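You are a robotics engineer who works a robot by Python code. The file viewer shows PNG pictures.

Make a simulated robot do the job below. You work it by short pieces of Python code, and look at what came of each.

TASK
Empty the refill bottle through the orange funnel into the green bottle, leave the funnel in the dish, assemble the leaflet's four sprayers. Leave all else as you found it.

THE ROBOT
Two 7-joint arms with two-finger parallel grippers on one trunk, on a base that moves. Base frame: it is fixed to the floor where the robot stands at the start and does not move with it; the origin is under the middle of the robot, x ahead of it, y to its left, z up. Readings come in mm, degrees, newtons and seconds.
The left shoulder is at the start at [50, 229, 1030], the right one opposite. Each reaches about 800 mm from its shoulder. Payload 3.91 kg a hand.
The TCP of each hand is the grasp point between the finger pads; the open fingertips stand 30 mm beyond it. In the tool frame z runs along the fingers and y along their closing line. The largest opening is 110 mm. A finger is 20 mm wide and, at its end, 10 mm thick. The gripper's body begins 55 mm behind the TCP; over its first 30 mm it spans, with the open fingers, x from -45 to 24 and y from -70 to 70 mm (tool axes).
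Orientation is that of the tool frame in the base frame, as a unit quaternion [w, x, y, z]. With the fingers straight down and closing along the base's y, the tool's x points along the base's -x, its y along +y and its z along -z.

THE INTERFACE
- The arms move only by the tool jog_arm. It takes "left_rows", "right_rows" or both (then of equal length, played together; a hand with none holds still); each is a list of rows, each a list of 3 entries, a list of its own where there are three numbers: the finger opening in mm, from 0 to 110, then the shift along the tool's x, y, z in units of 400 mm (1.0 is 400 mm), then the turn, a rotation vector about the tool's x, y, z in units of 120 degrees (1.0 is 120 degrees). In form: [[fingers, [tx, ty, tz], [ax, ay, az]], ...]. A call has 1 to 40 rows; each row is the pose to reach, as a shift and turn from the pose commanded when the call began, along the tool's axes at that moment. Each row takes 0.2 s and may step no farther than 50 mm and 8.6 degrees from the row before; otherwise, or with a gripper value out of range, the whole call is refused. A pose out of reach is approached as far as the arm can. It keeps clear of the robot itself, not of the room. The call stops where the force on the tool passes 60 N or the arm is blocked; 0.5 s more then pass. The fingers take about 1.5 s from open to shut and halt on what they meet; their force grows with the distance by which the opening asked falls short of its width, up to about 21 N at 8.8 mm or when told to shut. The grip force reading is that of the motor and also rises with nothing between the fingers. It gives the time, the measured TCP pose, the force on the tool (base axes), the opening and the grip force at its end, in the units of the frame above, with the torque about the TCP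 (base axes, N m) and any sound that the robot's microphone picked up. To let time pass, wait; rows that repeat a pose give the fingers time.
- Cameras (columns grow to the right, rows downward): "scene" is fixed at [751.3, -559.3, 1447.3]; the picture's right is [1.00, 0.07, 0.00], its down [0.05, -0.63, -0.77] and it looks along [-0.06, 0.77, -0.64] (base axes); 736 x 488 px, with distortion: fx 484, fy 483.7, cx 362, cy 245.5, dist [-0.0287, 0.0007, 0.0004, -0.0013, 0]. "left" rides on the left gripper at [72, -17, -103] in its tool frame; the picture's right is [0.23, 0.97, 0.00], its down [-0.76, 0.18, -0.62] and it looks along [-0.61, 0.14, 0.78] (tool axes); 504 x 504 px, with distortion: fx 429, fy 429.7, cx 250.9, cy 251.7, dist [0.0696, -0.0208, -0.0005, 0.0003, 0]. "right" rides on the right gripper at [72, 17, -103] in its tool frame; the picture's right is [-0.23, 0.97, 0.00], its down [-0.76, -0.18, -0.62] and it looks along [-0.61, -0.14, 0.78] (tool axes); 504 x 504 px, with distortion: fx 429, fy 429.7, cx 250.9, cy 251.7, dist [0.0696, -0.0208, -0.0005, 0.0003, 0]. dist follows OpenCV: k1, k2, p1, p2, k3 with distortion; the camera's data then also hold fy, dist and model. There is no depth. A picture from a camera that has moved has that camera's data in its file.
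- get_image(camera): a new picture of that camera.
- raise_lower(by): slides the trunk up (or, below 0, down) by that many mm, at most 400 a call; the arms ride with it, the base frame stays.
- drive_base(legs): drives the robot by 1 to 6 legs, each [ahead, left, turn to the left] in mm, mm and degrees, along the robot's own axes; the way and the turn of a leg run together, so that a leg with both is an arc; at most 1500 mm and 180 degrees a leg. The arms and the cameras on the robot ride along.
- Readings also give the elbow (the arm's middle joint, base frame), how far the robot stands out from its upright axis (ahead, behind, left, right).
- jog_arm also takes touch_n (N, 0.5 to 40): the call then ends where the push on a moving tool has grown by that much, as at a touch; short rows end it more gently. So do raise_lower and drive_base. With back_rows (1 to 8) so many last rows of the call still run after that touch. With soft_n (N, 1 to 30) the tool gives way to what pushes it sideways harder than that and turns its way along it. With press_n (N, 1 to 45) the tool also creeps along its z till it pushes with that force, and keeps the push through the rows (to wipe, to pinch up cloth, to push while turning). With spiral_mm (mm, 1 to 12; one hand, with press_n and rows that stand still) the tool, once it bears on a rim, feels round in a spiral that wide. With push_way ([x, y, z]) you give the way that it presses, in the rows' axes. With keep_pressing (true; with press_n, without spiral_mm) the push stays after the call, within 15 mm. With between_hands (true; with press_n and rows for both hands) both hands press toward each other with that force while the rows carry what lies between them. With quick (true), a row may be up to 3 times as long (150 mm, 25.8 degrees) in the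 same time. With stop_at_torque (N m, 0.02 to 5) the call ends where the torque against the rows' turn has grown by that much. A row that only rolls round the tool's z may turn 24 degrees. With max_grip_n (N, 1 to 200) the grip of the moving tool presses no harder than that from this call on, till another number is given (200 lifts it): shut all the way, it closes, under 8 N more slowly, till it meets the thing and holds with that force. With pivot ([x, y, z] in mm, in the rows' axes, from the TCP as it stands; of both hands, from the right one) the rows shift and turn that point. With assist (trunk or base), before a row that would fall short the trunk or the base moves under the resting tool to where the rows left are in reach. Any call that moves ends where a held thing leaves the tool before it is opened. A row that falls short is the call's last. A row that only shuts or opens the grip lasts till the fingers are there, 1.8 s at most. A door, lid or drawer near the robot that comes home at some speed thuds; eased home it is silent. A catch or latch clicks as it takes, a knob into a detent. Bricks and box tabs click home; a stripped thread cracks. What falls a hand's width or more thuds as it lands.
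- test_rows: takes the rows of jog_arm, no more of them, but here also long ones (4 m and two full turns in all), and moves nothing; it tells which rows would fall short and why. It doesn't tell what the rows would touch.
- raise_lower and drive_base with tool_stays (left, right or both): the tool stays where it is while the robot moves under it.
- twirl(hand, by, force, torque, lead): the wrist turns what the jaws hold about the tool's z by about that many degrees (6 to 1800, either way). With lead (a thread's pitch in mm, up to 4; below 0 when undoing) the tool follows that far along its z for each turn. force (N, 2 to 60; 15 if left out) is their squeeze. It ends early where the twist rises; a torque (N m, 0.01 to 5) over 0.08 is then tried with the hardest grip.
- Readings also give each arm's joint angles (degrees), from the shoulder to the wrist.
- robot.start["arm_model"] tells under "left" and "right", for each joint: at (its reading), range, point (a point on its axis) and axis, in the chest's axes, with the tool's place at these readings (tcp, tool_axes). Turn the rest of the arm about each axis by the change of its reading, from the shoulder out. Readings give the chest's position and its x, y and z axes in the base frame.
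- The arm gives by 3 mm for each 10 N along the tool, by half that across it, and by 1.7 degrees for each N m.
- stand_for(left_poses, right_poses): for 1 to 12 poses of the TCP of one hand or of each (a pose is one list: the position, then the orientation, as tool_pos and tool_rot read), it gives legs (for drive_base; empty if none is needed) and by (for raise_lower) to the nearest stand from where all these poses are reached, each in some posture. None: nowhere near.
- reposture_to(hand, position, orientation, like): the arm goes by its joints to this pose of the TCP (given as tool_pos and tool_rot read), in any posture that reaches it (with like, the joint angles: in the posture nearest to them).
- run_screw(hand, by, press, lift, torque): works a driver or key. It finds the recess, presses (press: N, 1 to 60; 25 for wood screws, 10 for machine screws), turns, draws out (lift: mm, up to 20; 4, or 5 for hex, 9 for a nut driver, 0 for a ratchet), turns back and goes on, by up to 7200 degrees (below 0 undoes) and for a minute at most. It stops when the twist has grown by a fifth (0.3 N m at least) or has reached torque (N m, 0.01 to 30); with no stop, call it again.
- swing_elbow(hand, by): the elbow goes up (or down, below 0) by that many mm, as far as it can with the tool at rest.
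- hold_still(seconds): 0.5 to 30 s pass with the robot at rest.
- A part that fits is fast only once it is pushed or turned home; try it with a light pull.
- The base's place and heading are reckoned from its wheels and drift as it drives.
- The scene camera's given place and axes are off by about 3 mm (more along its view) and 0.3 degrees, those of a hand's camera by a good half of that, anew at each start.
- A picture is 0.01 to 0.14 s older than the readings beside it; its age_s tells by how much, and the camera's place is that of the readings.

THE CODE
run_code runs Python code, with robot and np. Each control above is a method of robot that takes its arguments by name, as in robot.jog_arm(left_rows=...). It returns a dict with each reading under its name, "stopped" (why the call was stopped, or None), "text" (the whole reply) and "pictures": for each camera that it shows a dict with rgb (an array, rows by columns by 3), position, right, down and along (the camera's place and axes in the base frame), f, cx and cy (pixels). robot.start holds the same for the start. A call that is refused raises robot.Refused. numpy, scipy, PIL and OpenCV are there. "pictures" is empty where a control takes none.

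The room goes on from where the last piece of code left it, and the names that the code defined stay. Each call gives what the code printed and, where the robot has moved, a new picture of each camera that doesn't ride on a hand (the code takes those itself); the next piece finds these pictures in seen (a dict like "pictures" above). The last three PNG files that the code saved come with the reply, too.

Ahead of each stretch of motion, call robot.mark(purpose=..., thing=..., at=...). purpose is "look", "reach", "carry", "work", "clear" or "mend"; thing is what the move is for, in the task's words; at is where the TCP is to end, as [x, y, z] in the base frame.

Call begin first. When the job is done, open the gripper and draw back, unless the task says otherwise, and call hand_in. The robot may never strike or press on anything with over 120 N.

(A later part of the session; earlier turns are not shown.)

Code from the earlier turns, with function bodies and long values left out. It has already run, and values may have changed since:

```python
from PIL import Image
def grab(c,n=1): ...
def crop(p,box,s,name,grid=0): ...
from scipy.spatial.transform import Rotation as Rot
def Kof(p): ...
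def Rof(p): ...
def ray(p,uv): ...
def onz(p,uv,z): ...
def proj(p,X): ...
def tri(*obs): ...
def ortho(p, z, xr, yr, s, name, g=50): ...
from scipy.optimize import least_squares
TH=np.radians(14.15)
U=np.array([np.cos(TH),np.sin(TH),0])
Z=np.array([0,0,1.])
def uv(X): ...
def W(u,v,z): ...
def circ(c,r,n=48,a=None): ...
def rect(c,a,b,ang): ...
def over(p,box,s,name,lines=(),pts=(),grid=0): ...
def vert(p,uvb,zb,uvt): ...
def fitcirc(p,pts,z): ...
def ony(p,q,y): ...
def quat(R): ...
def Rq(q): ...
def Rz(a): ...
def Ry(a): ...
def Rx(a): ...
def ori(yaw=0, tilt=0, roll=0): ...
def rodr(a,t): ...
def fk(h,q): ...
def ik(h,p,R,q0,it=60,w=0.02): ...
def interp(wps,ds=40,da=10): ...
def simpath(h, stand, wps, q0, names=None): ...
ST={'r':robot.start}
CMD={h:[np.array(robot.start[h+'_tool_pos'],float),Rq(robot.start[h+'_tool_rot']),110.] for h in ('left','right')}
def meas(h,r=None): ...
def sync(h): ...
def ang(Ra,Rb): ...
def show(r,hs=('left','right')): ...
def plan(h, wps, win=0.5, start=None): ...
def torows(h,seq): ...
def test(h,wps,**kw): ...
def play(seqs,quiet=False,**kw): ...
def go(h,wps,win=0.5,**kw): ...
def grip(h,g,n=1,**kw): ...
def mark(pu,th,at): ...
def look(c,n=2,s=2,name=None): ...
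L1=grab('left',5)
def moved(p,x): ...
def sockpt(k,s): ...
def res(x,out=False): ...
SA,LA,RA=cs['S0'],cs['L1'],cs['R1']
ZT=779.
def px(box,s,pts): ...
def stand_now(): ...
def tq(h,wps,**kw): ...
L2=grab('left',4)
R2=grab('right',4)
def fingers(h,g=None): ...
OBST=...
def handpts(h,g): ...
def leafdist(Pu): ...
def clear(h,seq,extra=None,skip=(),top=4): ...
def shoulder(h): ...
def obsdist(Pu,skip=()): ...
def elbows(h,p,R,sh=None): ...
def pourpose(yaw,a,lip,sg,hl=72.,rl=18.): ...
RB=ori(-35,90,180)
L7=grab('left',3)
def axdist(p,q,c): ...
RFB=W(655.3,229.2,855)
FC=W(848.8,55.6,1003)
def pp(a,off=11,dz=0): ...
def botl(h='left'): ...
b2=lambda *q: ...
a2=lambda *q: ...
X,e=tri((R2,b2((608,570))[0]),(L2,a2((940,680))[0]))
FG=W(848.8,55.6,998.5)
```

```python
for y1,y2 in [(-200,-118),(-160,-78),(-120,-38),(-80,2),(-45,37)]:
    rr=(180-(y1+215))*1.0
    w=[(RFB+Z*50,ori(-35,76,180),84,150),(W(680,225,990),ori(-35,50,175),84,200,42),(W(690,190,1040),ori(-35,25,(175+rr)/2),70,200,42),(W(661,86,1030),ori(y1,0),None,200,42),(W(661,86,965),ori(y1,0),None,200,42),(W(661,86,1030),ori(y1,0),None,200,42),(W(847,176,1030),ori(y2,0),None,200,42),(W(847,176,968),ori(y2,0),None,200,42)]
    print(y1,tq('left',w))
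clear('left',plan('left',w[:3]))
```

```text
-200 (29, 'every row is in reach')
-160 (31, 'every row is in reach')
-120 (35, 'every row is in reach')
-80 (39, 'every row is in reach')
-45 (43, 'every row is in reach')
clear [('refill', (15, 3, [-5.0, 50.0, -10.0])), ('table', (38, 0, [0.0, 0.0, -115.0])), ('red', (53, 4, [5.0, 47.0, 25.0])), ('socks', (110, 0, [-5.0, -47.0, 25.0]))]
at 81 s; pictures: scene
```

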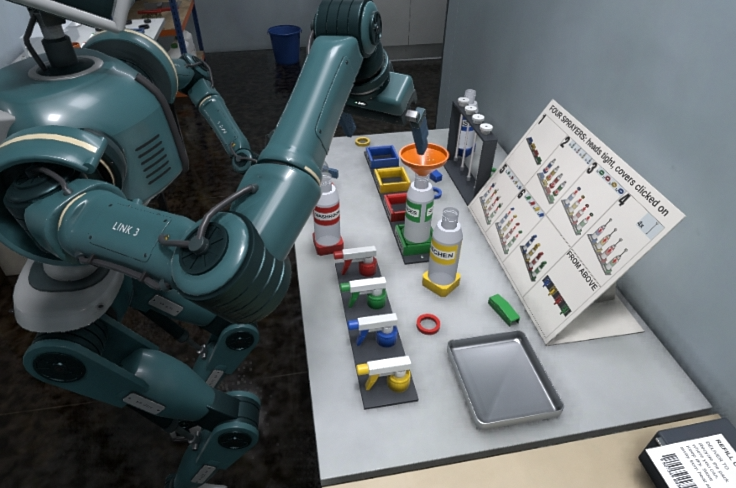

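```python
wl=[(RFB+Z*50,ori(-35,76,180),84,150),(W(680,225,990),ori(-35,50,175),84,200,42),(W(690,200,1040),ori(-35,22,158),66,200,42)]
RFN=ori(42,85); G=FG-RFN[:,2]*10
wr=[(G-RFN[:,2]*85+Z*8,RFN,110,150,35),(G-RFN[:,2]*40+Z*2,RFN,110,100)]
R2_=ori(0,22); D=W(918,-307,781+42.2)-R2_[:,2]*10
w2=[(G,RFN,110,90),(G+Z*68,RFN,None,120),(W(815,-110,1080),ori(20,85),None,200),(W(880,-290,1010),ori(0,72),None,200),(D+Z*50,R2_,None,150),(D,R2_,None,60)]
t=tq('right',wr+w2);print(t,tq('left',wl))
if 'short' not in t[1]:
    mark('reach','orange funnel',G)
    play({'left':plan('left',wl),'right':plan('right',wr)})
    Ra=grab('right',2); over(Ra,(0,0,504,360),2.5,'right.png',[circ(FC,46),circ(FC-Z*9,45),circ(W(848.5,56,961.5),14)]+fingers('right'),grid=50); La=look('left')
```

```text
(38, 'every row is in reach') (12, 'every row is in reach')
left uvz [ 689.   199.5 1039.6] cmd-err [-1.  -0.5 -0.4] 0.3 deg gap 66.0 gf 0.0 F [-0.5  0.4 -0.1] T [0.01, -0.01, -0.02] q [ 102.   50.  -81.  118.   93.  -84. -124.] elb [ 514.  508. 1148.]
right uvz [ 813.8   23.  1005.3] cmd-err [2.  0.7 0.4] 0.0 deg gap 110.1 gf 0.0 F [-0.3  0.5  0.5] T [0.04, -0.02, -0.02] q [  49.   36.  -55.  110. -159.   28. -141.] elb [ 515. -345.  946.]
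t 84.3 stopped: None | left joints allow a turn about the tool's z of: [40.0, -290.0] / right joints allow a turn about the tool's z of: [170.0, -40.0]
at 84 s; pictures: scene, right.png, left.png
```

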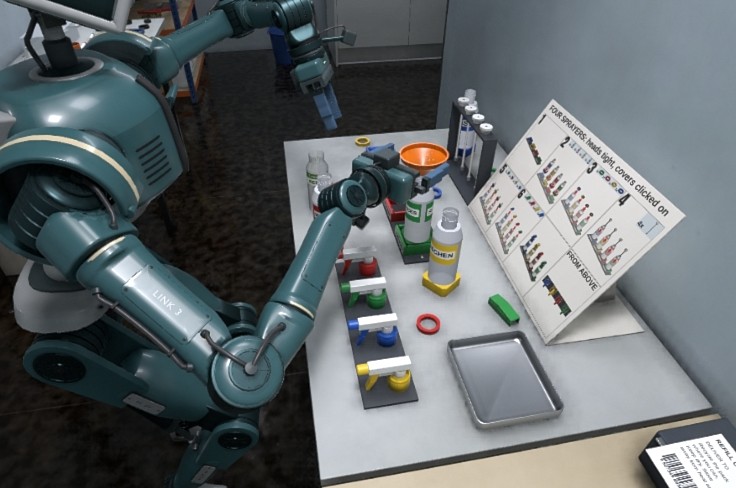

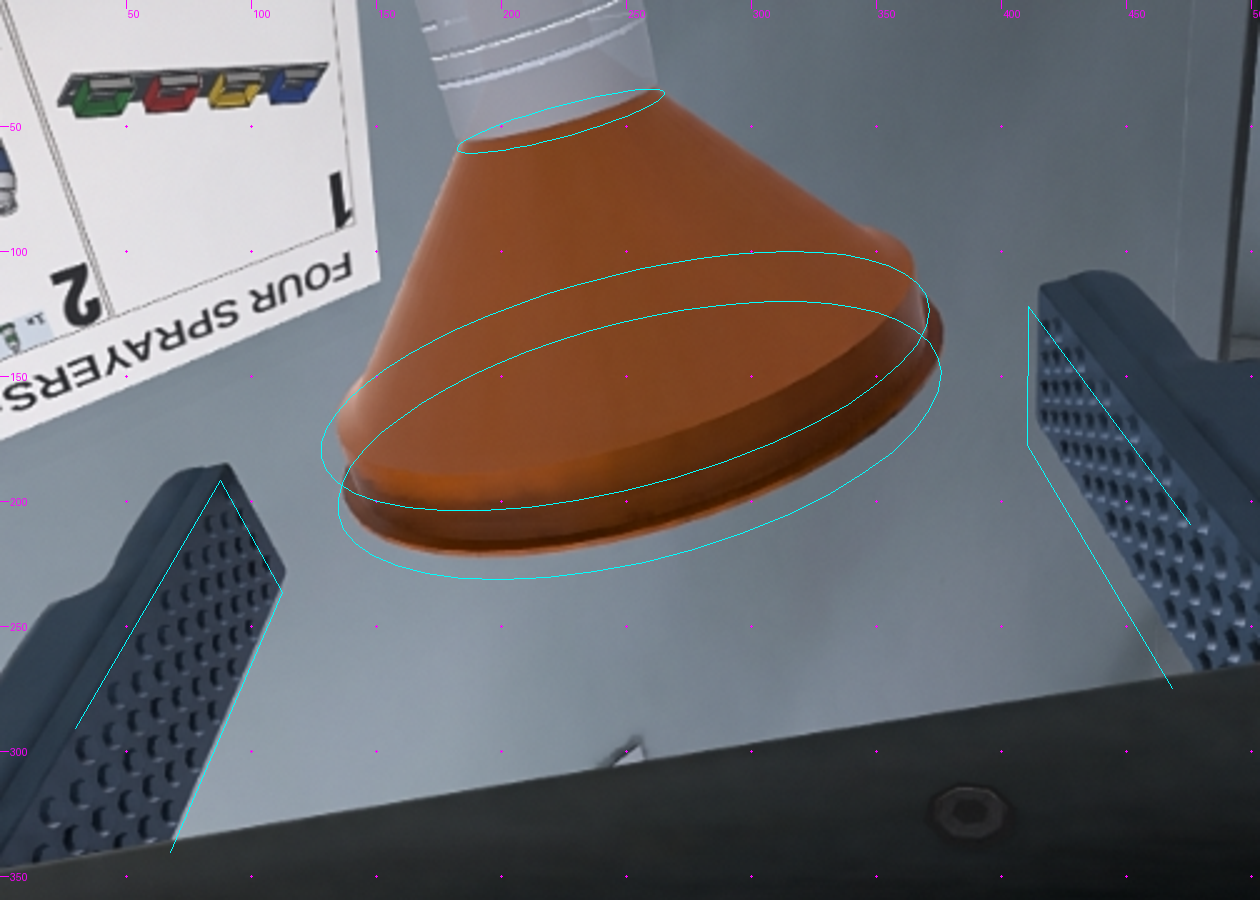

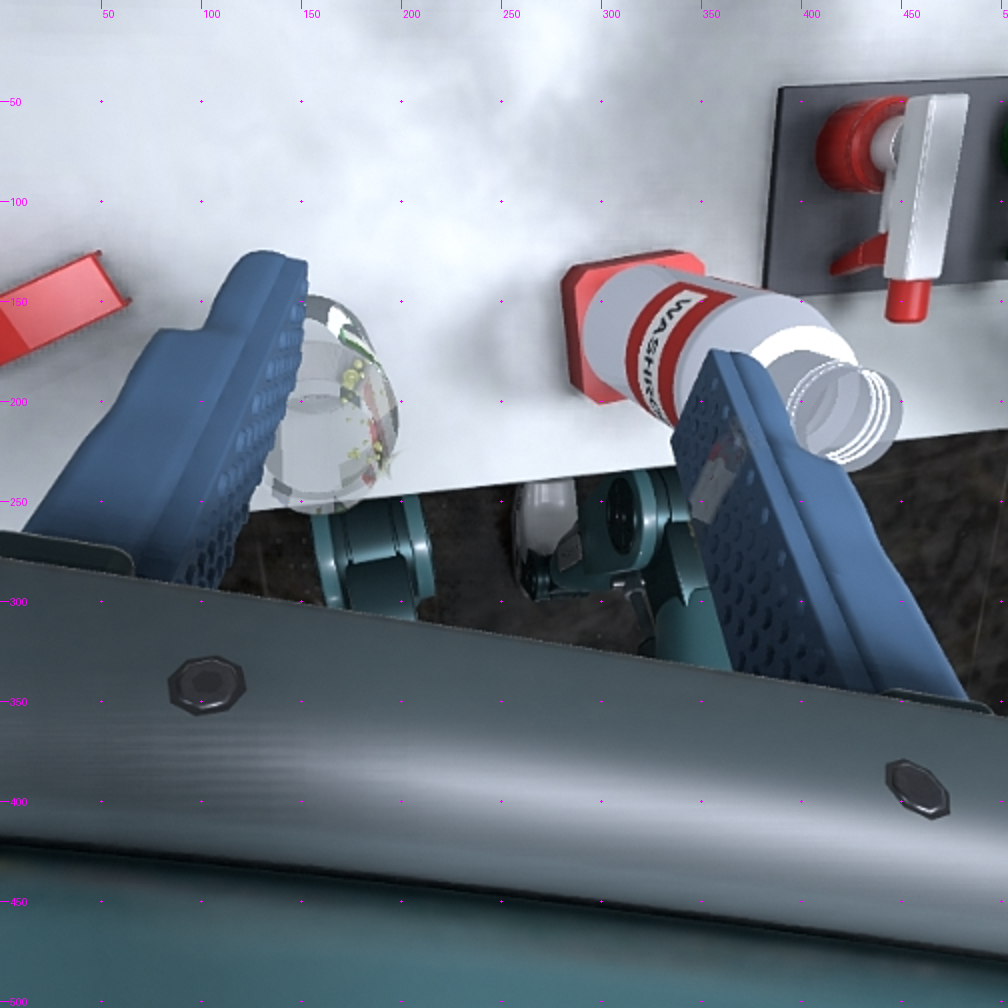

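```python
LRB=grab('left',3)
G=W(848.8,55.8,1000)-RFN[:,2]*9
mark('reach','orange funnel',G)
go('right',[(G,RFN,110,80)],win=0.4)
r=grip('right',0)
R2_=ori(0,21.3); D=W(918,-307,781+42.5)-R2_[:,2]*9
if 84<r['right_finger_gap']<96:
    w2=[(G+Z*66,RFN,None,90),(W(815,-100,1082),ori(20,85),None,200),(W(880,-290,1010),ori(0,72),None,200),(D+Z*45,R2_,None,150)]
    t=tq('right',w2+[(D,R2_,None,60)]);print(t)
    if 'short' not in t[1]:
        mark('carry','orange funnel',D)
        go('right',w2)
Ra=look('right')
```

```text
right uvz [ 844.4   50.6 1001.4] cmd-err [2.3 0.8 0.6] 0.2 deg gap 110.1 gf 0.1 F [-0.3 -0.5 -0.7] T [0.0, -0.03, -0.04] q [  53.   30.  -58.  102. -159.   26. -142.] elb [ 536. -318.  945.]
t 85.7 stopped: None | right joints allow a turn about the tool's z of: [160.0, -40.0]
right uvz [ 843.6   51.2 1001. ] cmd-err [1.5 1.4 0.2] 0.2 deg gap 82.5 gf 20.3 F [0.2 0.4 0.1] T [0.0, -0.01, 0.0] q [  53.   30.  -58.  102. -159.   27. -142.] elb [ 536. -318.  945.]
t 87.1 stopped: None | right joints allow a turn about the tool's z of: [160.0, -40.0]
at 87 s; pictures: scene, right.png
```

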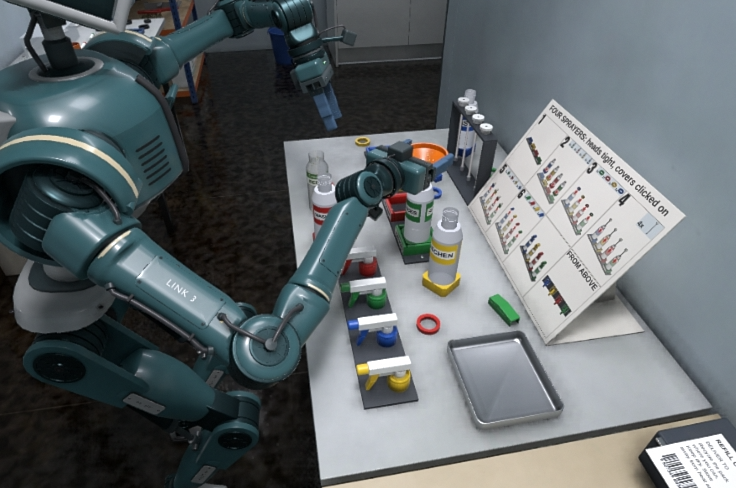

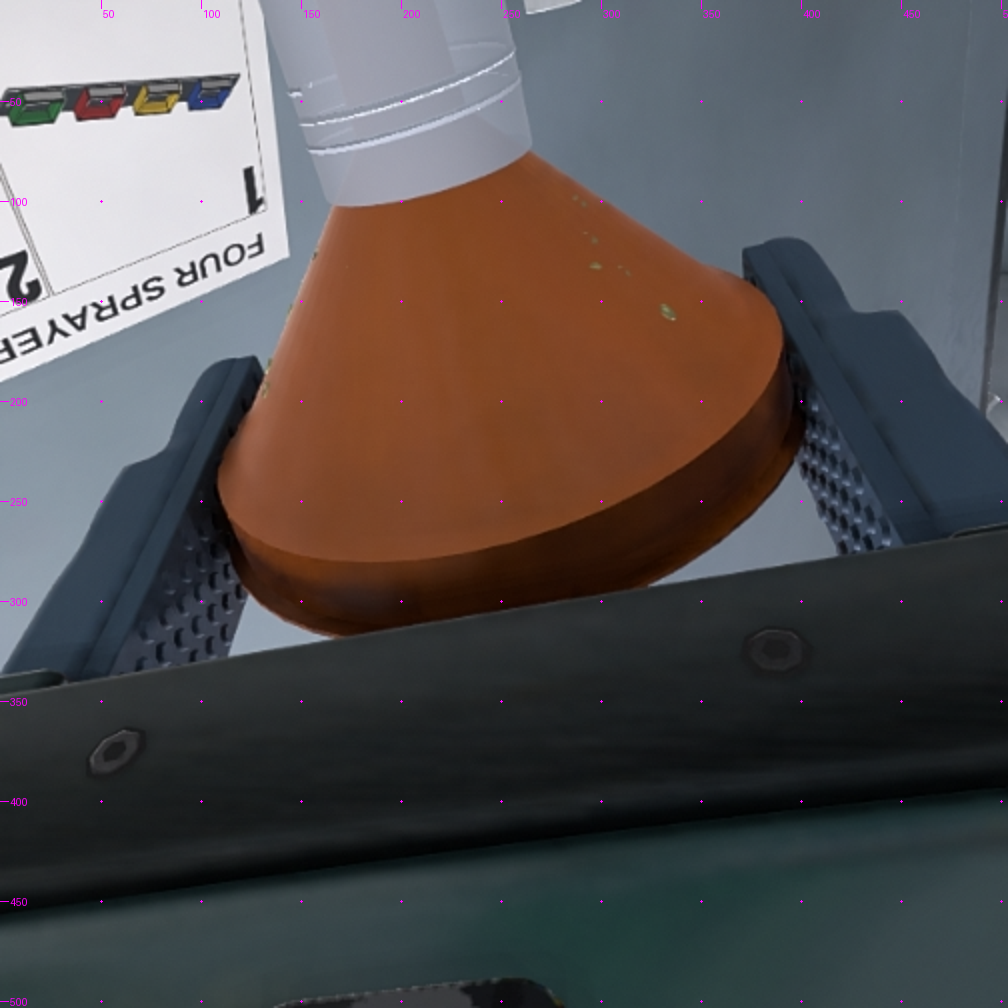

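```python
Rb=grab('right',3); Sb=grab('scene',4)
crop(Sb,(380,125,470,215),10,'a.png',10)
def circ3(c,n,r,k=60):
    n=n/np.linalg.norm(n); e1=np.cross(n,[1,0.1,0.05]); e1/=np.linalg.norm(e1); e2=np.cross(n,e1); t=np.linspace(0,2*np.pi,k+1)
    return c+r*(np.outer(np.cos(t),e1)+np.outer(np.sin(t),e2))
def cdist(p,q,c,n,r):
    o,d=ray(p,q); n=n/np.linalg.norm(n); X=o+d*((c-o)@n)/(d@n); return np.linalg.norm(X-c)-r
lip=px((0,0),2,[(218,485),(235,522),(290,552),(380,562),(500,548),(620,505),(720,440),(770,380),(783,335),(765,297)])
def fres(x):
    n=np.array([x[3],x[4],1.]); n/=np.linalg.norm(n)
    apex=x[:3]-n*34
    return [cdist(Rb,q,x[:3],n,x[5]) for q in lip]+list((apex-W(848.5,56,961))[:2]*.3)+[(x[5]-43)*.3]
s=least_squares(fres,list(W(849,56,993))+[0,0,43]); n=np.array([s.x[3],s.x[4],1.]);n/=np.linalg.norm(n)
P_,R_=meas('right'); print(uv(s.x[:3]),uv(n*100),s.x[5],s.fun,'tool',R_.T@(s.x[:3]-P_),R_.T@n*100)
over(Rb,(60,0,440,340),3,'b.png',[circ3(s.x[:3],n,s.x[5]),circ3(s.x[:3]+n*10,n,45)]+fingers('right'))
over(Sb,(380,125,470,215),10,'a.png',[circ3(s.x[:3]+n*10,n,45)])
```

```text
[850.2  56.3 990.8] [ 1.2  4.7 99.9] 41.81781782784276 [-0.1  0.1  0.1 -0.1  0.2  0.  -0.2 -0.1  0.2 -0.1  0.5 -0.3 -0.4] tool [ 9.5 -0.7  9.2] [-99.9   2.8  -4.4]
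at 87 s; pictures: b.png, a.png
```

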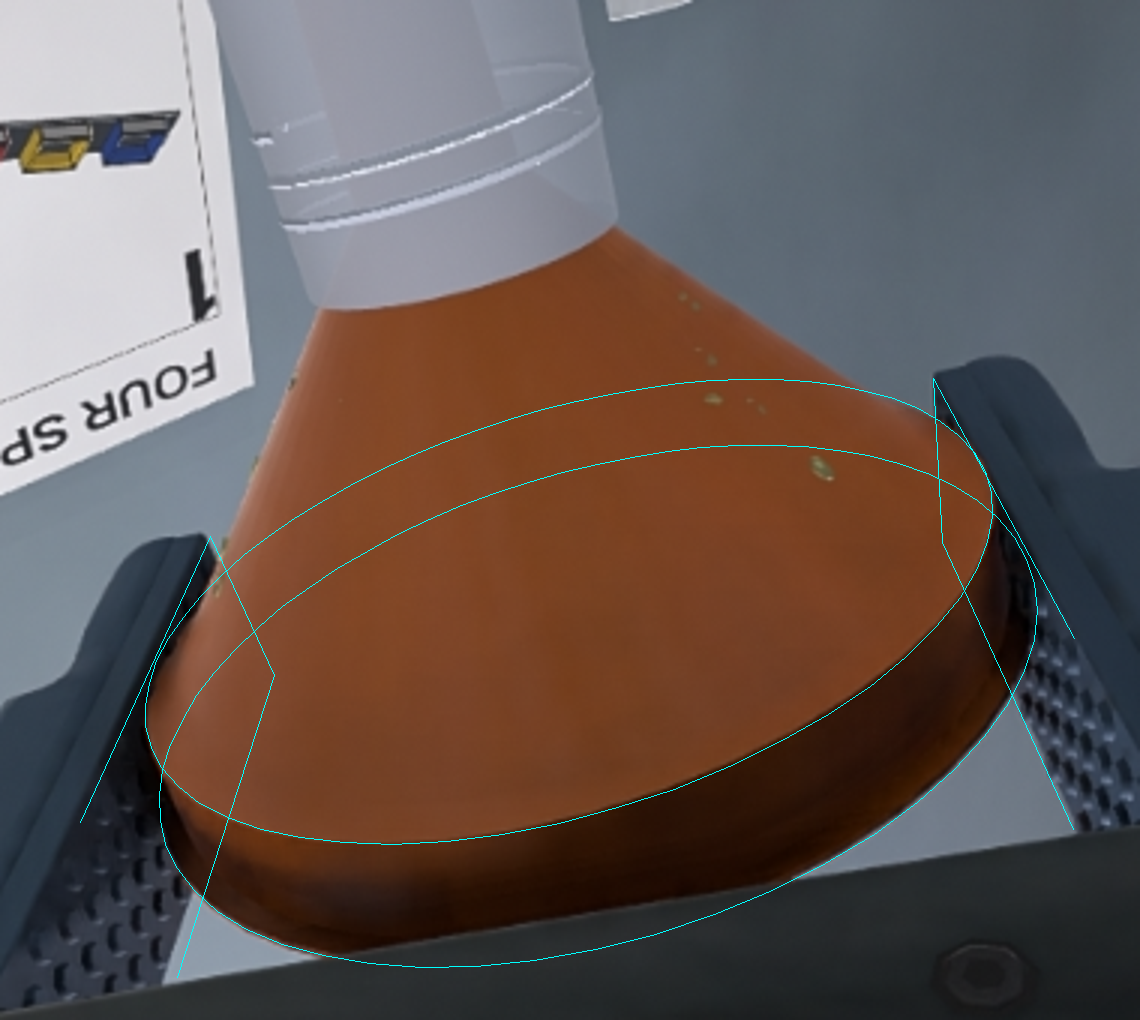

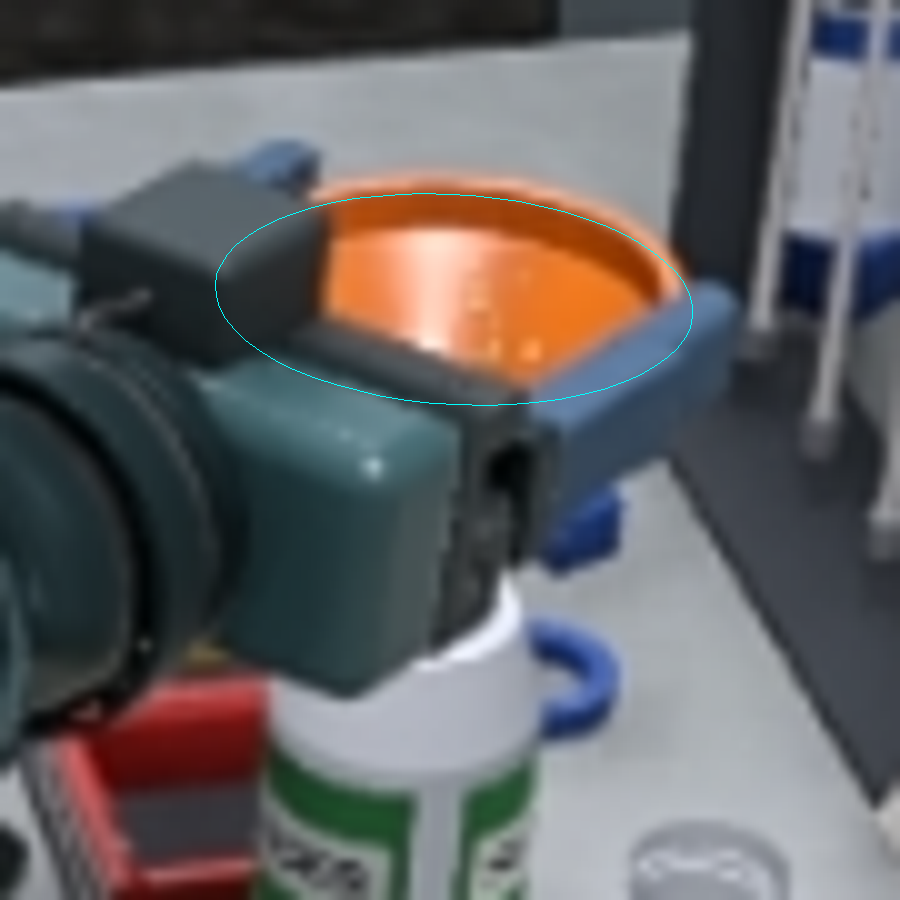

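```python
R2_=ori(0,21.3); D=W(918,-307,781+42.5)-R2_[:,2]*9
w2=[(G+Z*66,RFN,None,90),(W(815,-100,1082),ori(20,85),None,200),(W(880,-290,1010),ori(0,72),None,200),(D+Z*40,R2_,None,150)]
t=tq('right',w2+[(D,R2_,None,60)]);print(t)
if 'short' not in t[1]:
    mark('carry','orange funnel',D)
    go('right',w2)
Ra=look('right'); Sb=grab('scene',2); crop(Sb,(400,240,600,450),5,'a.png',20)
```

```text
(26, 'every row is in reach')
right uvz [ 915.3 -305.2  872.5] cmd-err [0.5 1.8 0.6] 0.1 deg gap 82.4 gf 20.4 F [ 0.1  0.3 -0.5] T [0.02, 0.04, -0.02] q [  69.   38.  -56.   56. -120.   76. -168.] elb [ 548. -350. 1021.]
t 92.0 stopped: None | right joints allow a turn about the tool's z of: [350.0, 0.0]
at 92 s; pictures: scene, right.png, a.png
```

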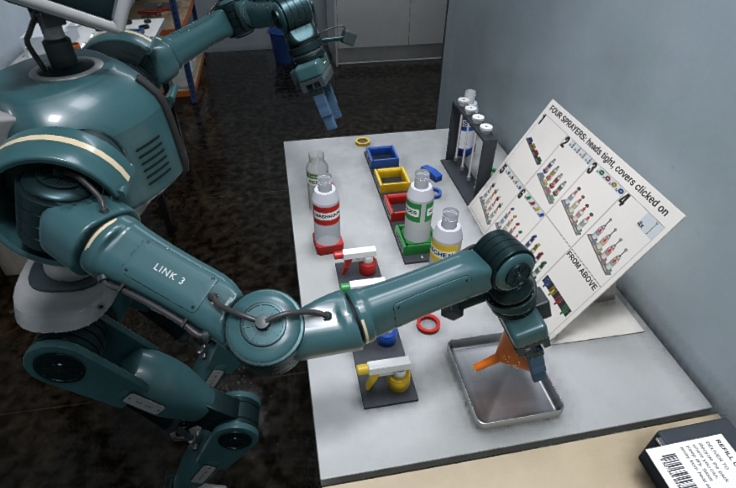

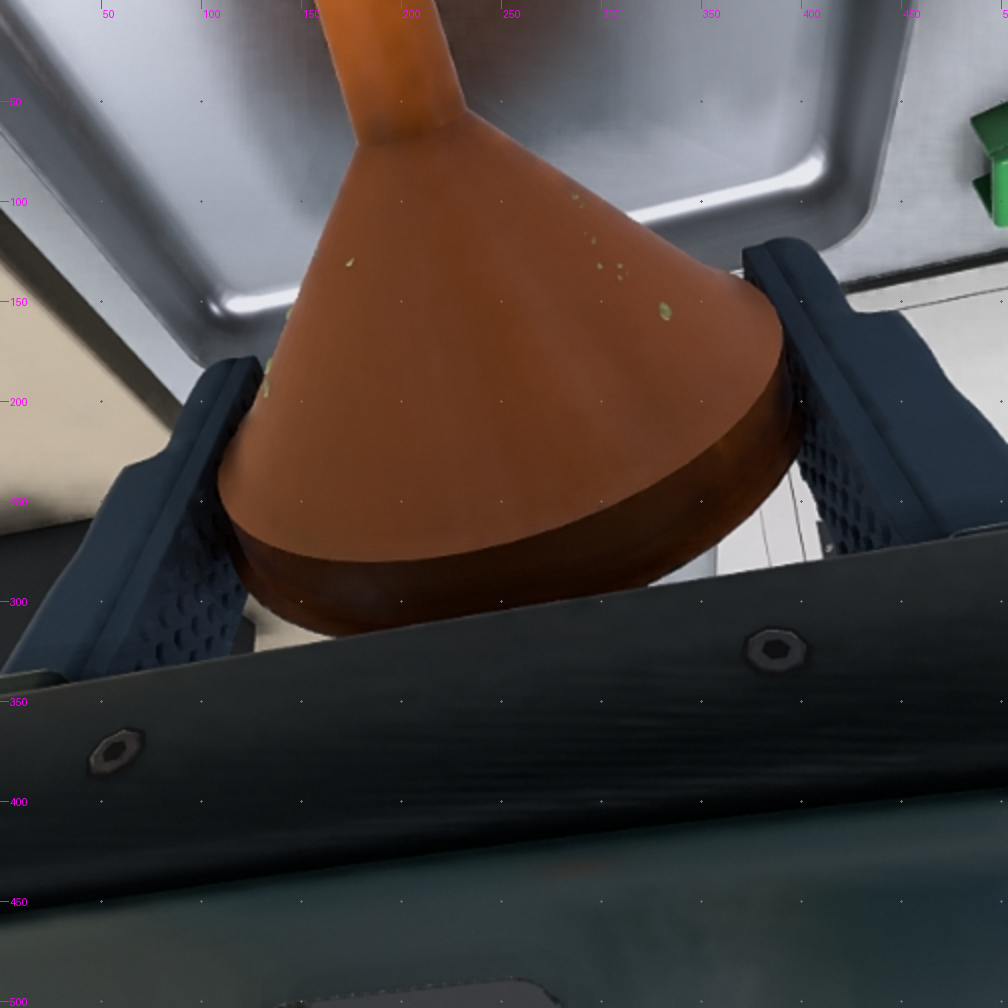

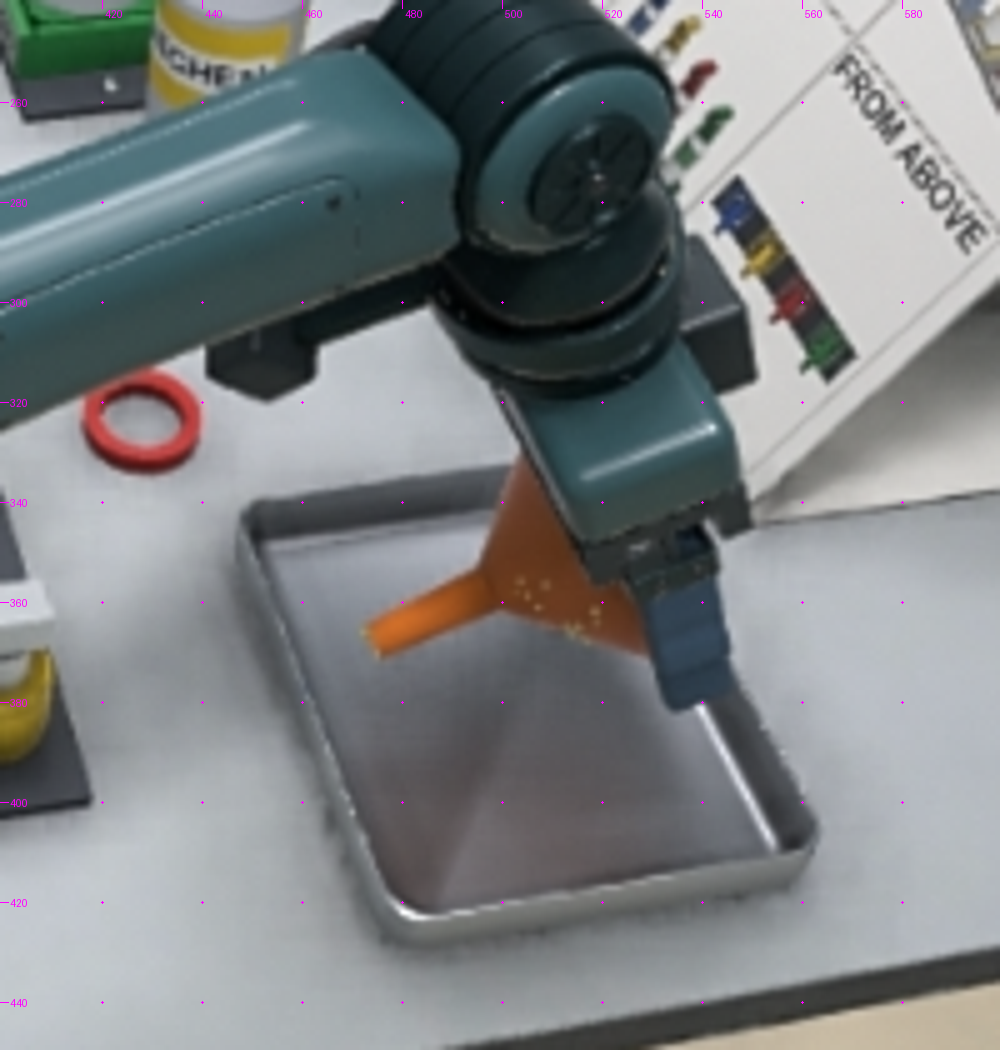

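```python
D=W(922,-307,781+42.5)-R2_[:,2]*9
mark('carry','orange funnel',D)
go('right',[(D+Z*8,R2_,None,70)],win=0.3,quiet=True)
go('right',[(D-Z*6,R2_,None,12)],win=0.1,touch_n=2.0)
print(uv(D)); Ra=look('right')
```

```text
right uvz [ 919.6 -305.   833.9] cmd-err [0.9 2.  8. ] 0.2 deg gap 82.4 gf 20.1 F [ 0.6 -0.1  0.3] T [0.01, 0.01, 0.01] q [  66.   36.  -57.   52. -120.   71. -169.] elb [ 552. -342. 1009.]
t 94.8 stopped: stopped in row 6 (right hand): the force on the tool changed by as much as was asked; the commanded pose now lies on the row's line, as far along as the tool got | right joints allow a turn about the tool's z of: [360.0, 0.0] / stopped in row 6 (right hand): the force on the tool changed by as much as was asked; the commanded pose now lies on the row's line, as far along as the tool got
[ 918.7 -307.   831.9]
at 95 s; pictures: scene, right.png
```

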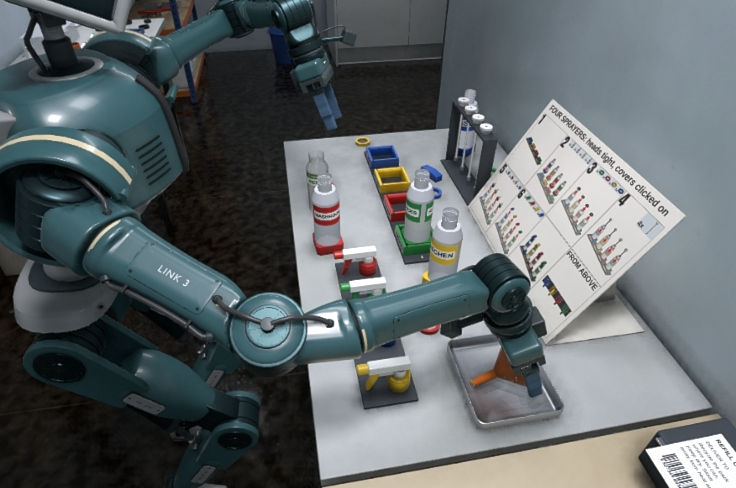

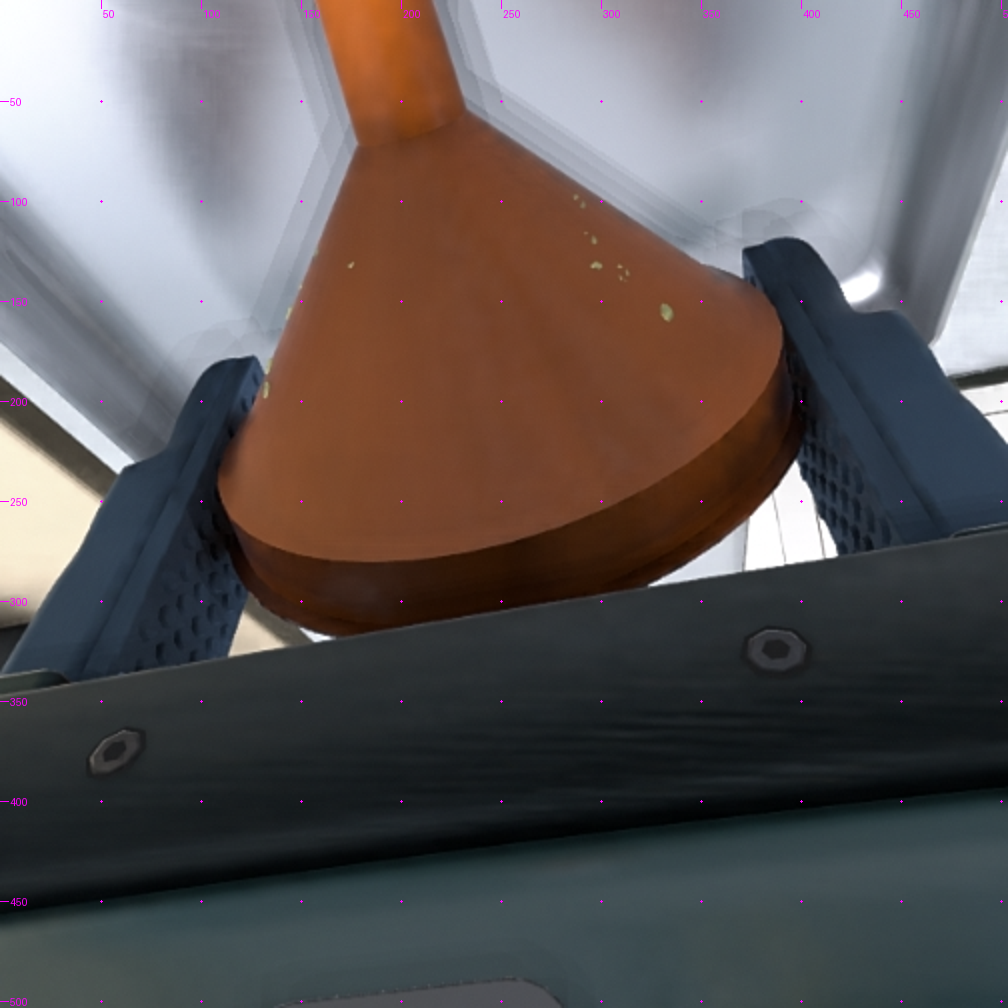

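```python
mark('clear','orange funnel',W(590,-270,1060))
grip('right',104,quiet=True)
p,R,_=CMD['right']
wr=[(p+Z*70-U*10,R,104,120),(W(740,-290,1010),ori(0,25),None,200),(W(590,-270,1060),ori(0,25),None,200)]
print('red foot',[uv(onz(LRB,q,ZT)) for q in px((0,0),2,[(560,284),(570,384)])],uv(onz(LRB,(423,208),959)))
RR=ori(-172,0)
wl=[(W(660.6,87,1015),RR,60,120,30)]
print(tq('right',wr),tq('left',wl))
mark('reach','red bottle',W(660.6,87,965))
play({'left':plan('left',wl),'right':plan('right',wr)})
La=look('left',3); Ra=look('right')
```

```text
red foot [array([682.1, 117.2, 779. ]), array([636.7, 112.6, 779. ])] [665.3  89.7 959. ]
(15, 'every row is in reach') (8, 'every row is in reach')
left uvz [ 660.2   87.6 1015.5] cmd-err [-0.4  0.6  0.5] 0.5 deg gap 59.9 gf 0.1 F [-0.1  0.2  1. ] T [-0.01, -0.01, -0.01] q [103.  21. -87. 101. 104. -96. -92.] elb [ 595.  376. 1174.]
right uvz [ 589.8 -271.5 1059. ] cmd-err [-0.2 -1.5 -1. ] 0.3 deg gap 103.5 gf 0.1 F [-0.2 -0.  -0.1] T [0.03, 0.0, -0.02] q [  70.   87.  -37.  138.  -85.   97. -130.] elb [ 336. -487. 1110.]
t 99.2 stopped: None | left joints allow a turn about the tool's z of: [80.0, -300.0] / right joints allow a turn about the tool's z of: [300.0, -40.0]
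at 99 s; pictures: scene, left.png, right.png
```

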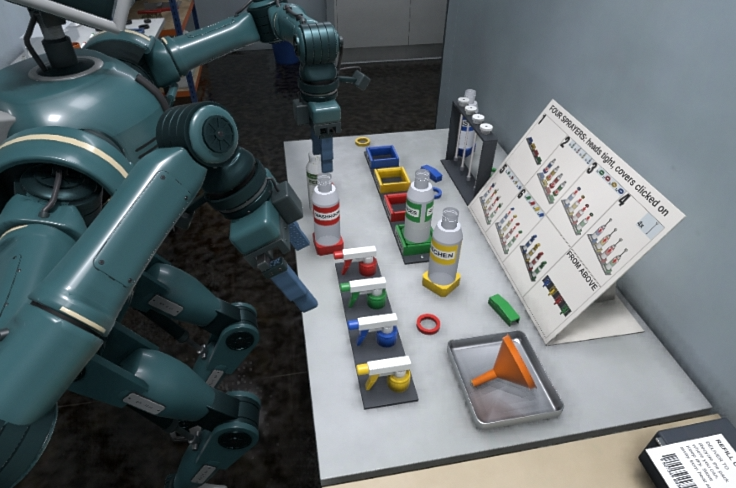

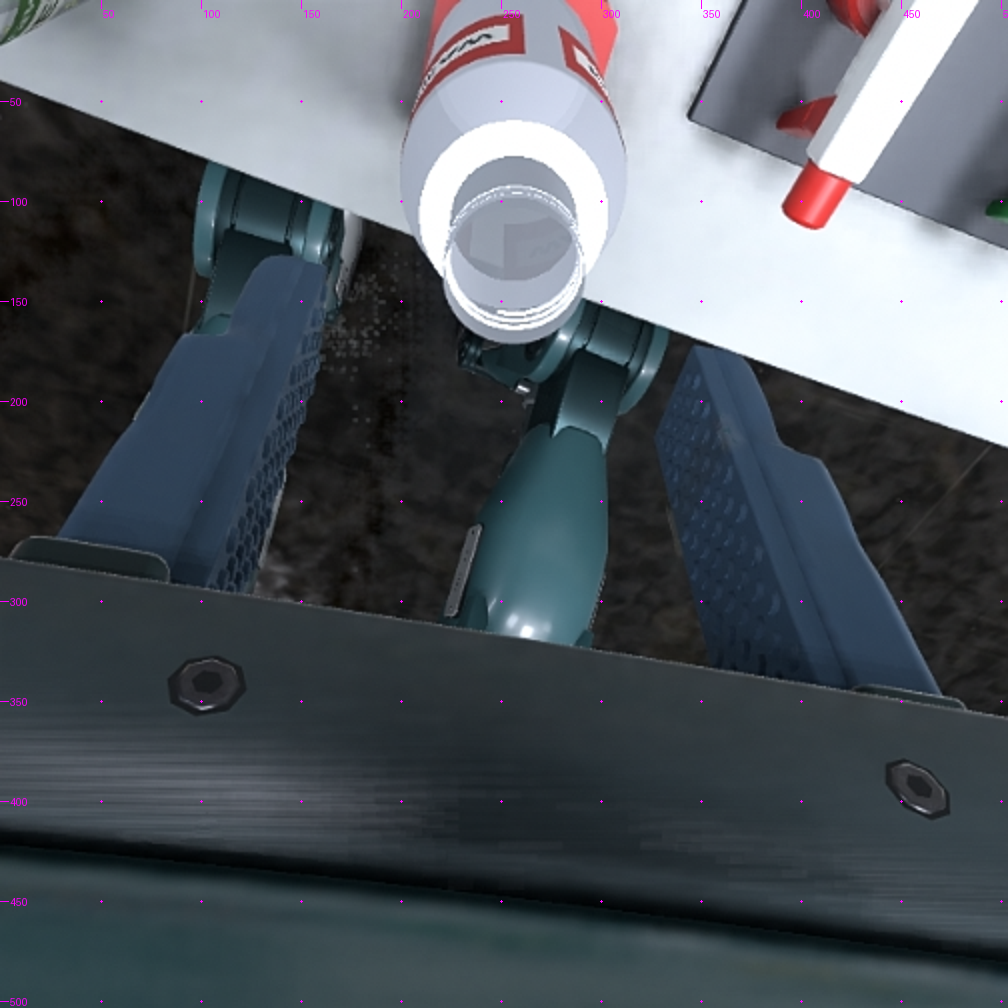

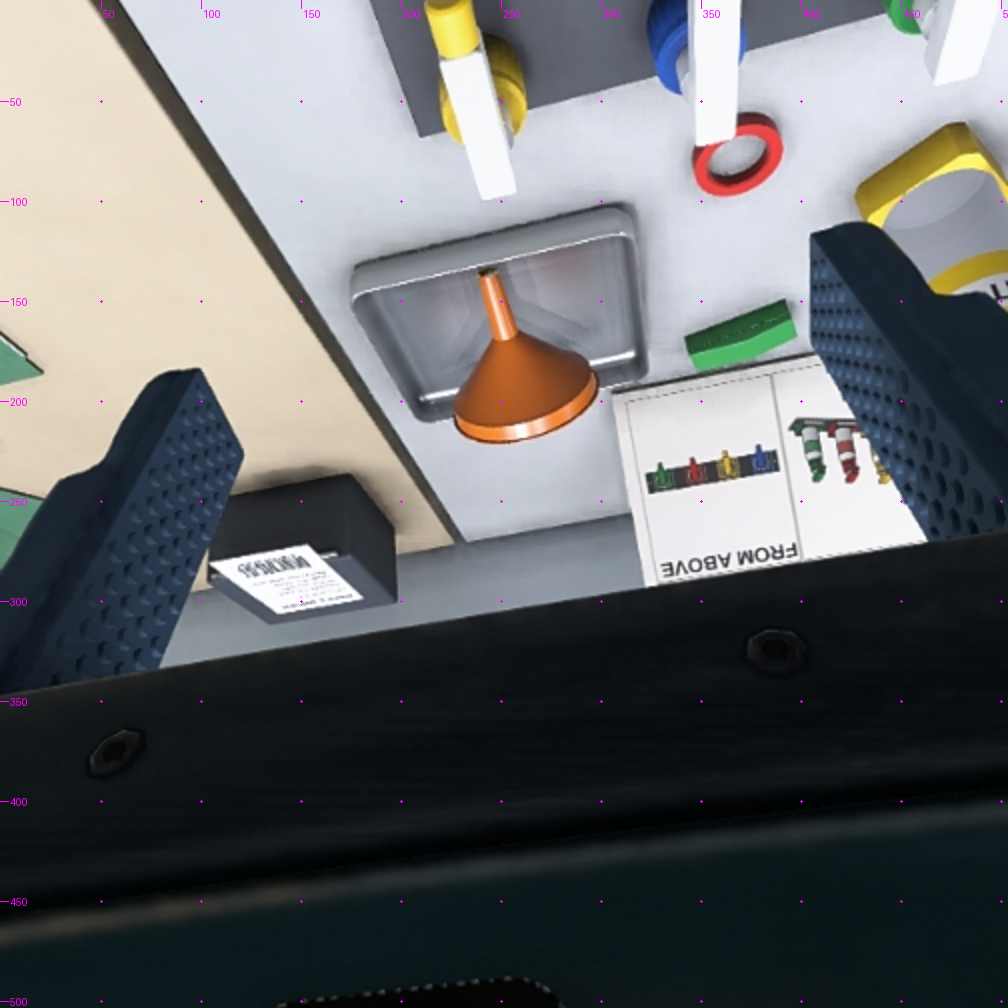

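```python
LR1=grab('left',4); RDr=ST['r']
crop(LR1,(185,0,335,185),6,'a.png',10)
ims=[]
for p,boxes in [(L1,[(40,95,100,185),(380,175,440,265)]),(L7,[(85,105,145,195),(345,165,405,255)]),(LR1,[(120,115,180,205),(315,160,375,250)])]:
    for b in boxes:
        q=dict(p); q['rgb']=(255*(p['rgb']/255.)**0.6).astype(np.uint8); crop(q,b,7,'t.png',10); ims.append(Image.open('t.png').copy())
M=Image.new('RGB',(420*3,630*2))
for i,im in enumerate(ims): M.paste(im,(420*(i//2),630*(i%2)))
M.save('b.png'); import os; os.remove('t.png')
```

```text
at 99 s; pictures: a.png, b.png
```

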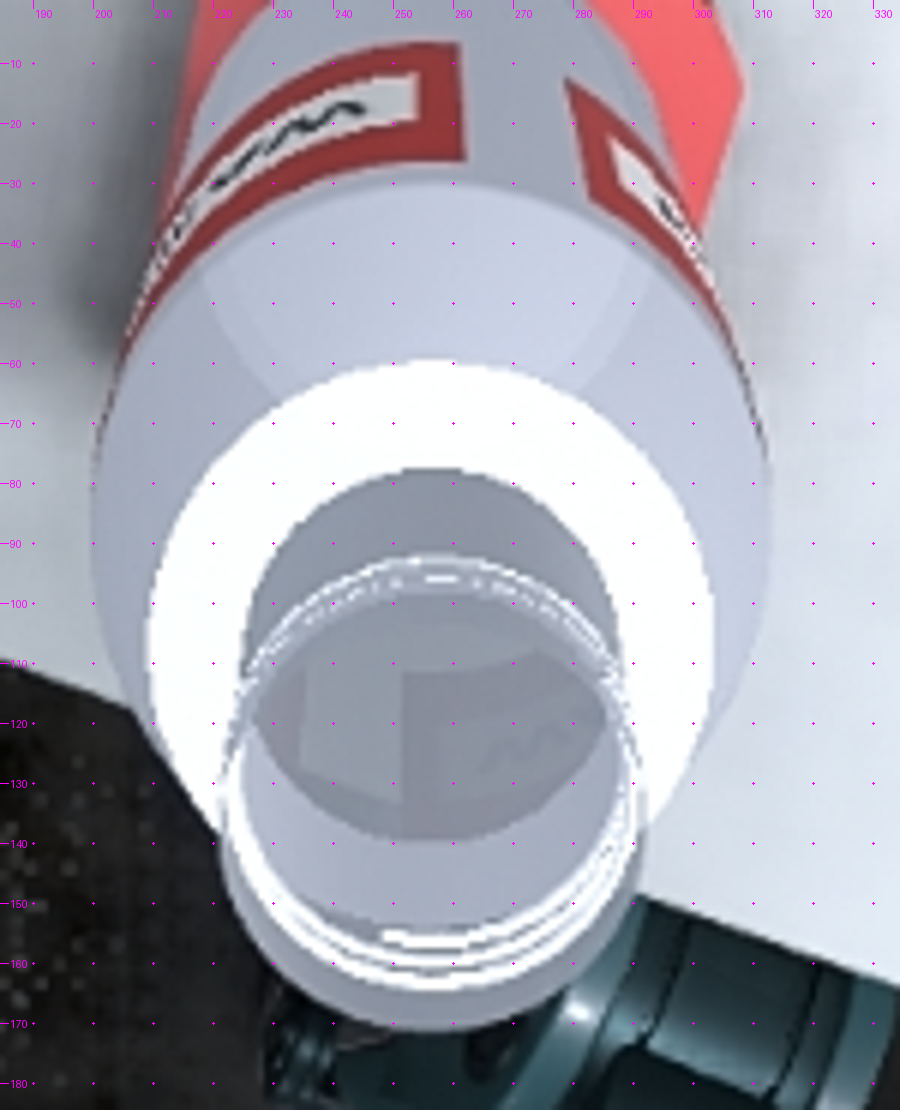

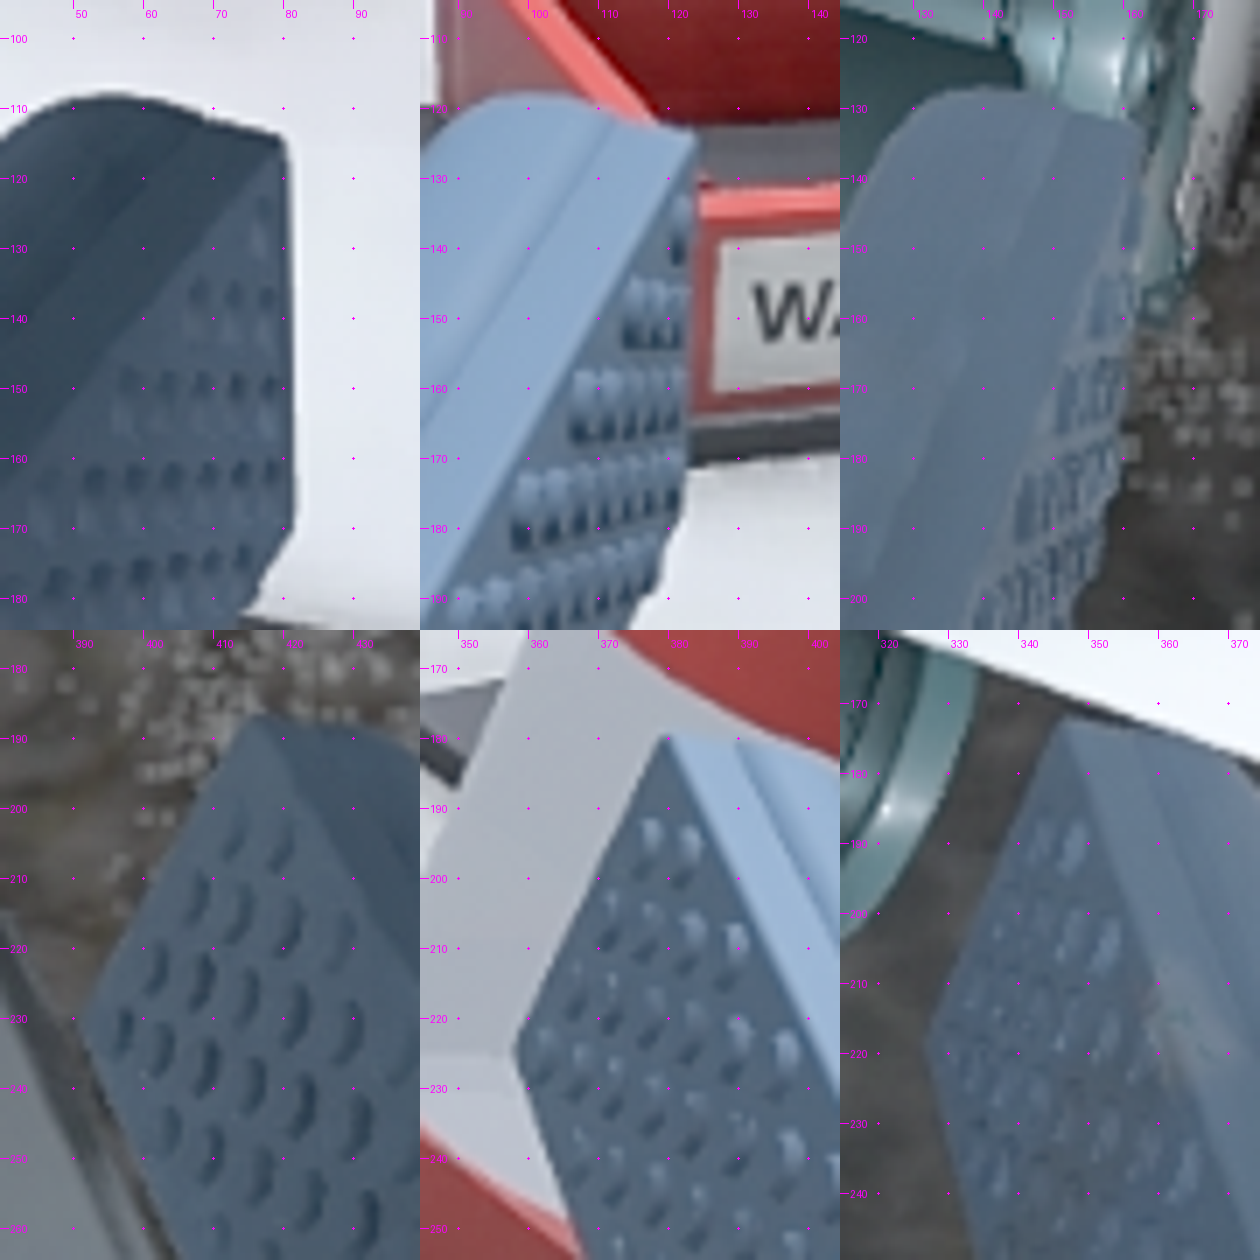

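```python
RC=np.array([[0.2275,0.9738,0],[-0.7617,0.1779,-0.6230],[-0.6067,0.1417,0.7822]]).T
u_,_,v_=np.linalg.svd(RC); RC=u_@v_
FD=[(110.2,[(80.7,113.8),(81.8,170.5),(415.5,186),(390.5,231)]),(83.8,[(124.2,123),(122.3,177.5),(379.3,179.3),(357.7,224.3)]),(59.9,[(162.7,132.3),(159.3,184),(346.3,172),(327,218.5)]),(13.7,[(234.3,147.7)])]
def toolcam(x):
    q=dict(L1); q['position']=np.array(x[:3]); q['right'],q['down'],q['along']=(Rot.from_rotvec(np.radians(x[3:6])).as_matrix()@RC).T; return q
def fr(x):
    q=toolcam(x); r=[]
    for g,pts in FD:
        for (sx,sy),u in zip([(1,-1),(-1,-1),(1,1),(-1,1)],pts): r+=list((proj(q,[sx*x[7],sy*(g/2+x[6]),30])-u)/.5)
    return np.r_[r,x[3:6]/.17,(x[:3]-[72,-17,-103])/2]
s=least_squares(fr,[72,-17,-103,0,0,0,1,10]); print(np.round(s.x,2).tolist(),s.fun)
CT=s.x[:6].copy()
A=lambda *q: px((185,0),6,q)
top=A((228,890),(270,965),(350,1018),(430,1032),(520,1015),(600,955),(640,880))
nb=A((243,650),(275,550),(350,485),(430,467),(520,488),(590,555),(618,640),(420,842),(300,790),(550,790))
led=A((145,640),(185,490),(300,390),(430,360),(570,395),(680,495),(714,630),(690,760),(175,770))
bod=A((90,520),(150,320),(290,213),(440,183),(590,218),(720,330),(773,520),(110,640),(755,640))
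def br(x): return [cdist(LR1,q,np.r_[x[:2],z],Z,r) for pts,z,r in [(top,958.5,x[2]),(nb,x[3],x[2]),(led,x[3],x[4]),(bod,x[5],x[6])] for q in pts]
s=least_squares(br,list(W(660,87,0)[:2])+[14,932,21,905,28]); print(uv([*s.x[:2],0]),s.x[2:],np.abs(s.fun).max())
P_,R_=meas('left'); print(R_.T@(LR1['position']-P_))
```

```text
[70.89, -16.54, -101.55, -0.03, -0.04, 0.07, 1.05, 9.75] [ 0.  -0.5  0.4 -2.  -0.4  0.4  0.9 -0.2  1.2  1.1  0.2  0.4  0.1 -1.1 -0.2  0.3  1.1 -0.2 -3.2  1.7  0.  -0.2 -0.2 -0.1 -0.1  0.4 -0.2 -0.2  0.4
 -0.6  0.2  0.7]
[664.1  87.5   0. ] [ 13.9 927.7  21.1 906.   27.4] 0.45559911839761824
[  73.1  -17.  -102.3]
at 99 s; pictures: none, as the robot has not moved
```

```python
NOM={'left':np.array([72,-17,-103.]),'right':np.array([72,17,-103.])}
def fixcam(p,P_,R_,Pc=None):
    # best tool pose from the tool reading, the camera reading and the command; then the calibrated mount
    Rt=Rot.from_matrix([R_,Rof(p)@RC.T]).mean().as_matrix()
    est=[P_,p['position']-Rt@NOM['left']]+([Pc] if Pc is not None and np.linalg.norm(Pc-P_)<3.5 else [])
    Pt_=np.mean(est,0); q=dict(p); q['position']=Pt_+Rt@CT[:3]
    q['right'],q['down'],q['along']=(Rt@Rot.from_rotvec(np.radians(CT[3:6])).as_matrix()@RC).T; q['P']=Pt_; q['R']=Rt; return q
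def cam(n=3): 
    p=grab('left',n); return fixcam(p,*meas('left'),CMD['left'][0])
LR1=cam(4)
s=least_squares(br,list(W(660,87,0)[:2])+[14,932,21,905,28]); print(uv([*s.x[:2],0]),s.x[2:]); RB0=np.r_[s.x[:2],ZT]
def foot(c,a,z,w=29.5,ch=5):
    pts=[(w,w-ch),(w-ch,w),(-w+ch,w),(-w,w-ch),(-w,-w+ch),(-w+ch,-w),(w-ch,-w),(w,-w+ch),(w,w-ch)]
    return np.array([np.r_[c[:2],z]+Rz(np.degrees(TH)+a)@np.array([x,y,0]) for x,y in pts])
over(LRB,(260,105,380,220),8,'a.png',[foot(RB0,7,ZT),foot(RB0,7,ZT+22)],grid=10)
over(L7,(295,190,400,300),8,'b.png',[foot(RB0,7,ZT),foot(RB0,7,ZT+22)],grid=10)
```

```text
[663.1  86.6   0. ] [ 13.8 927.9  21.  906.4  27.2]
at 99 s; pictures: a.png, b.png
```

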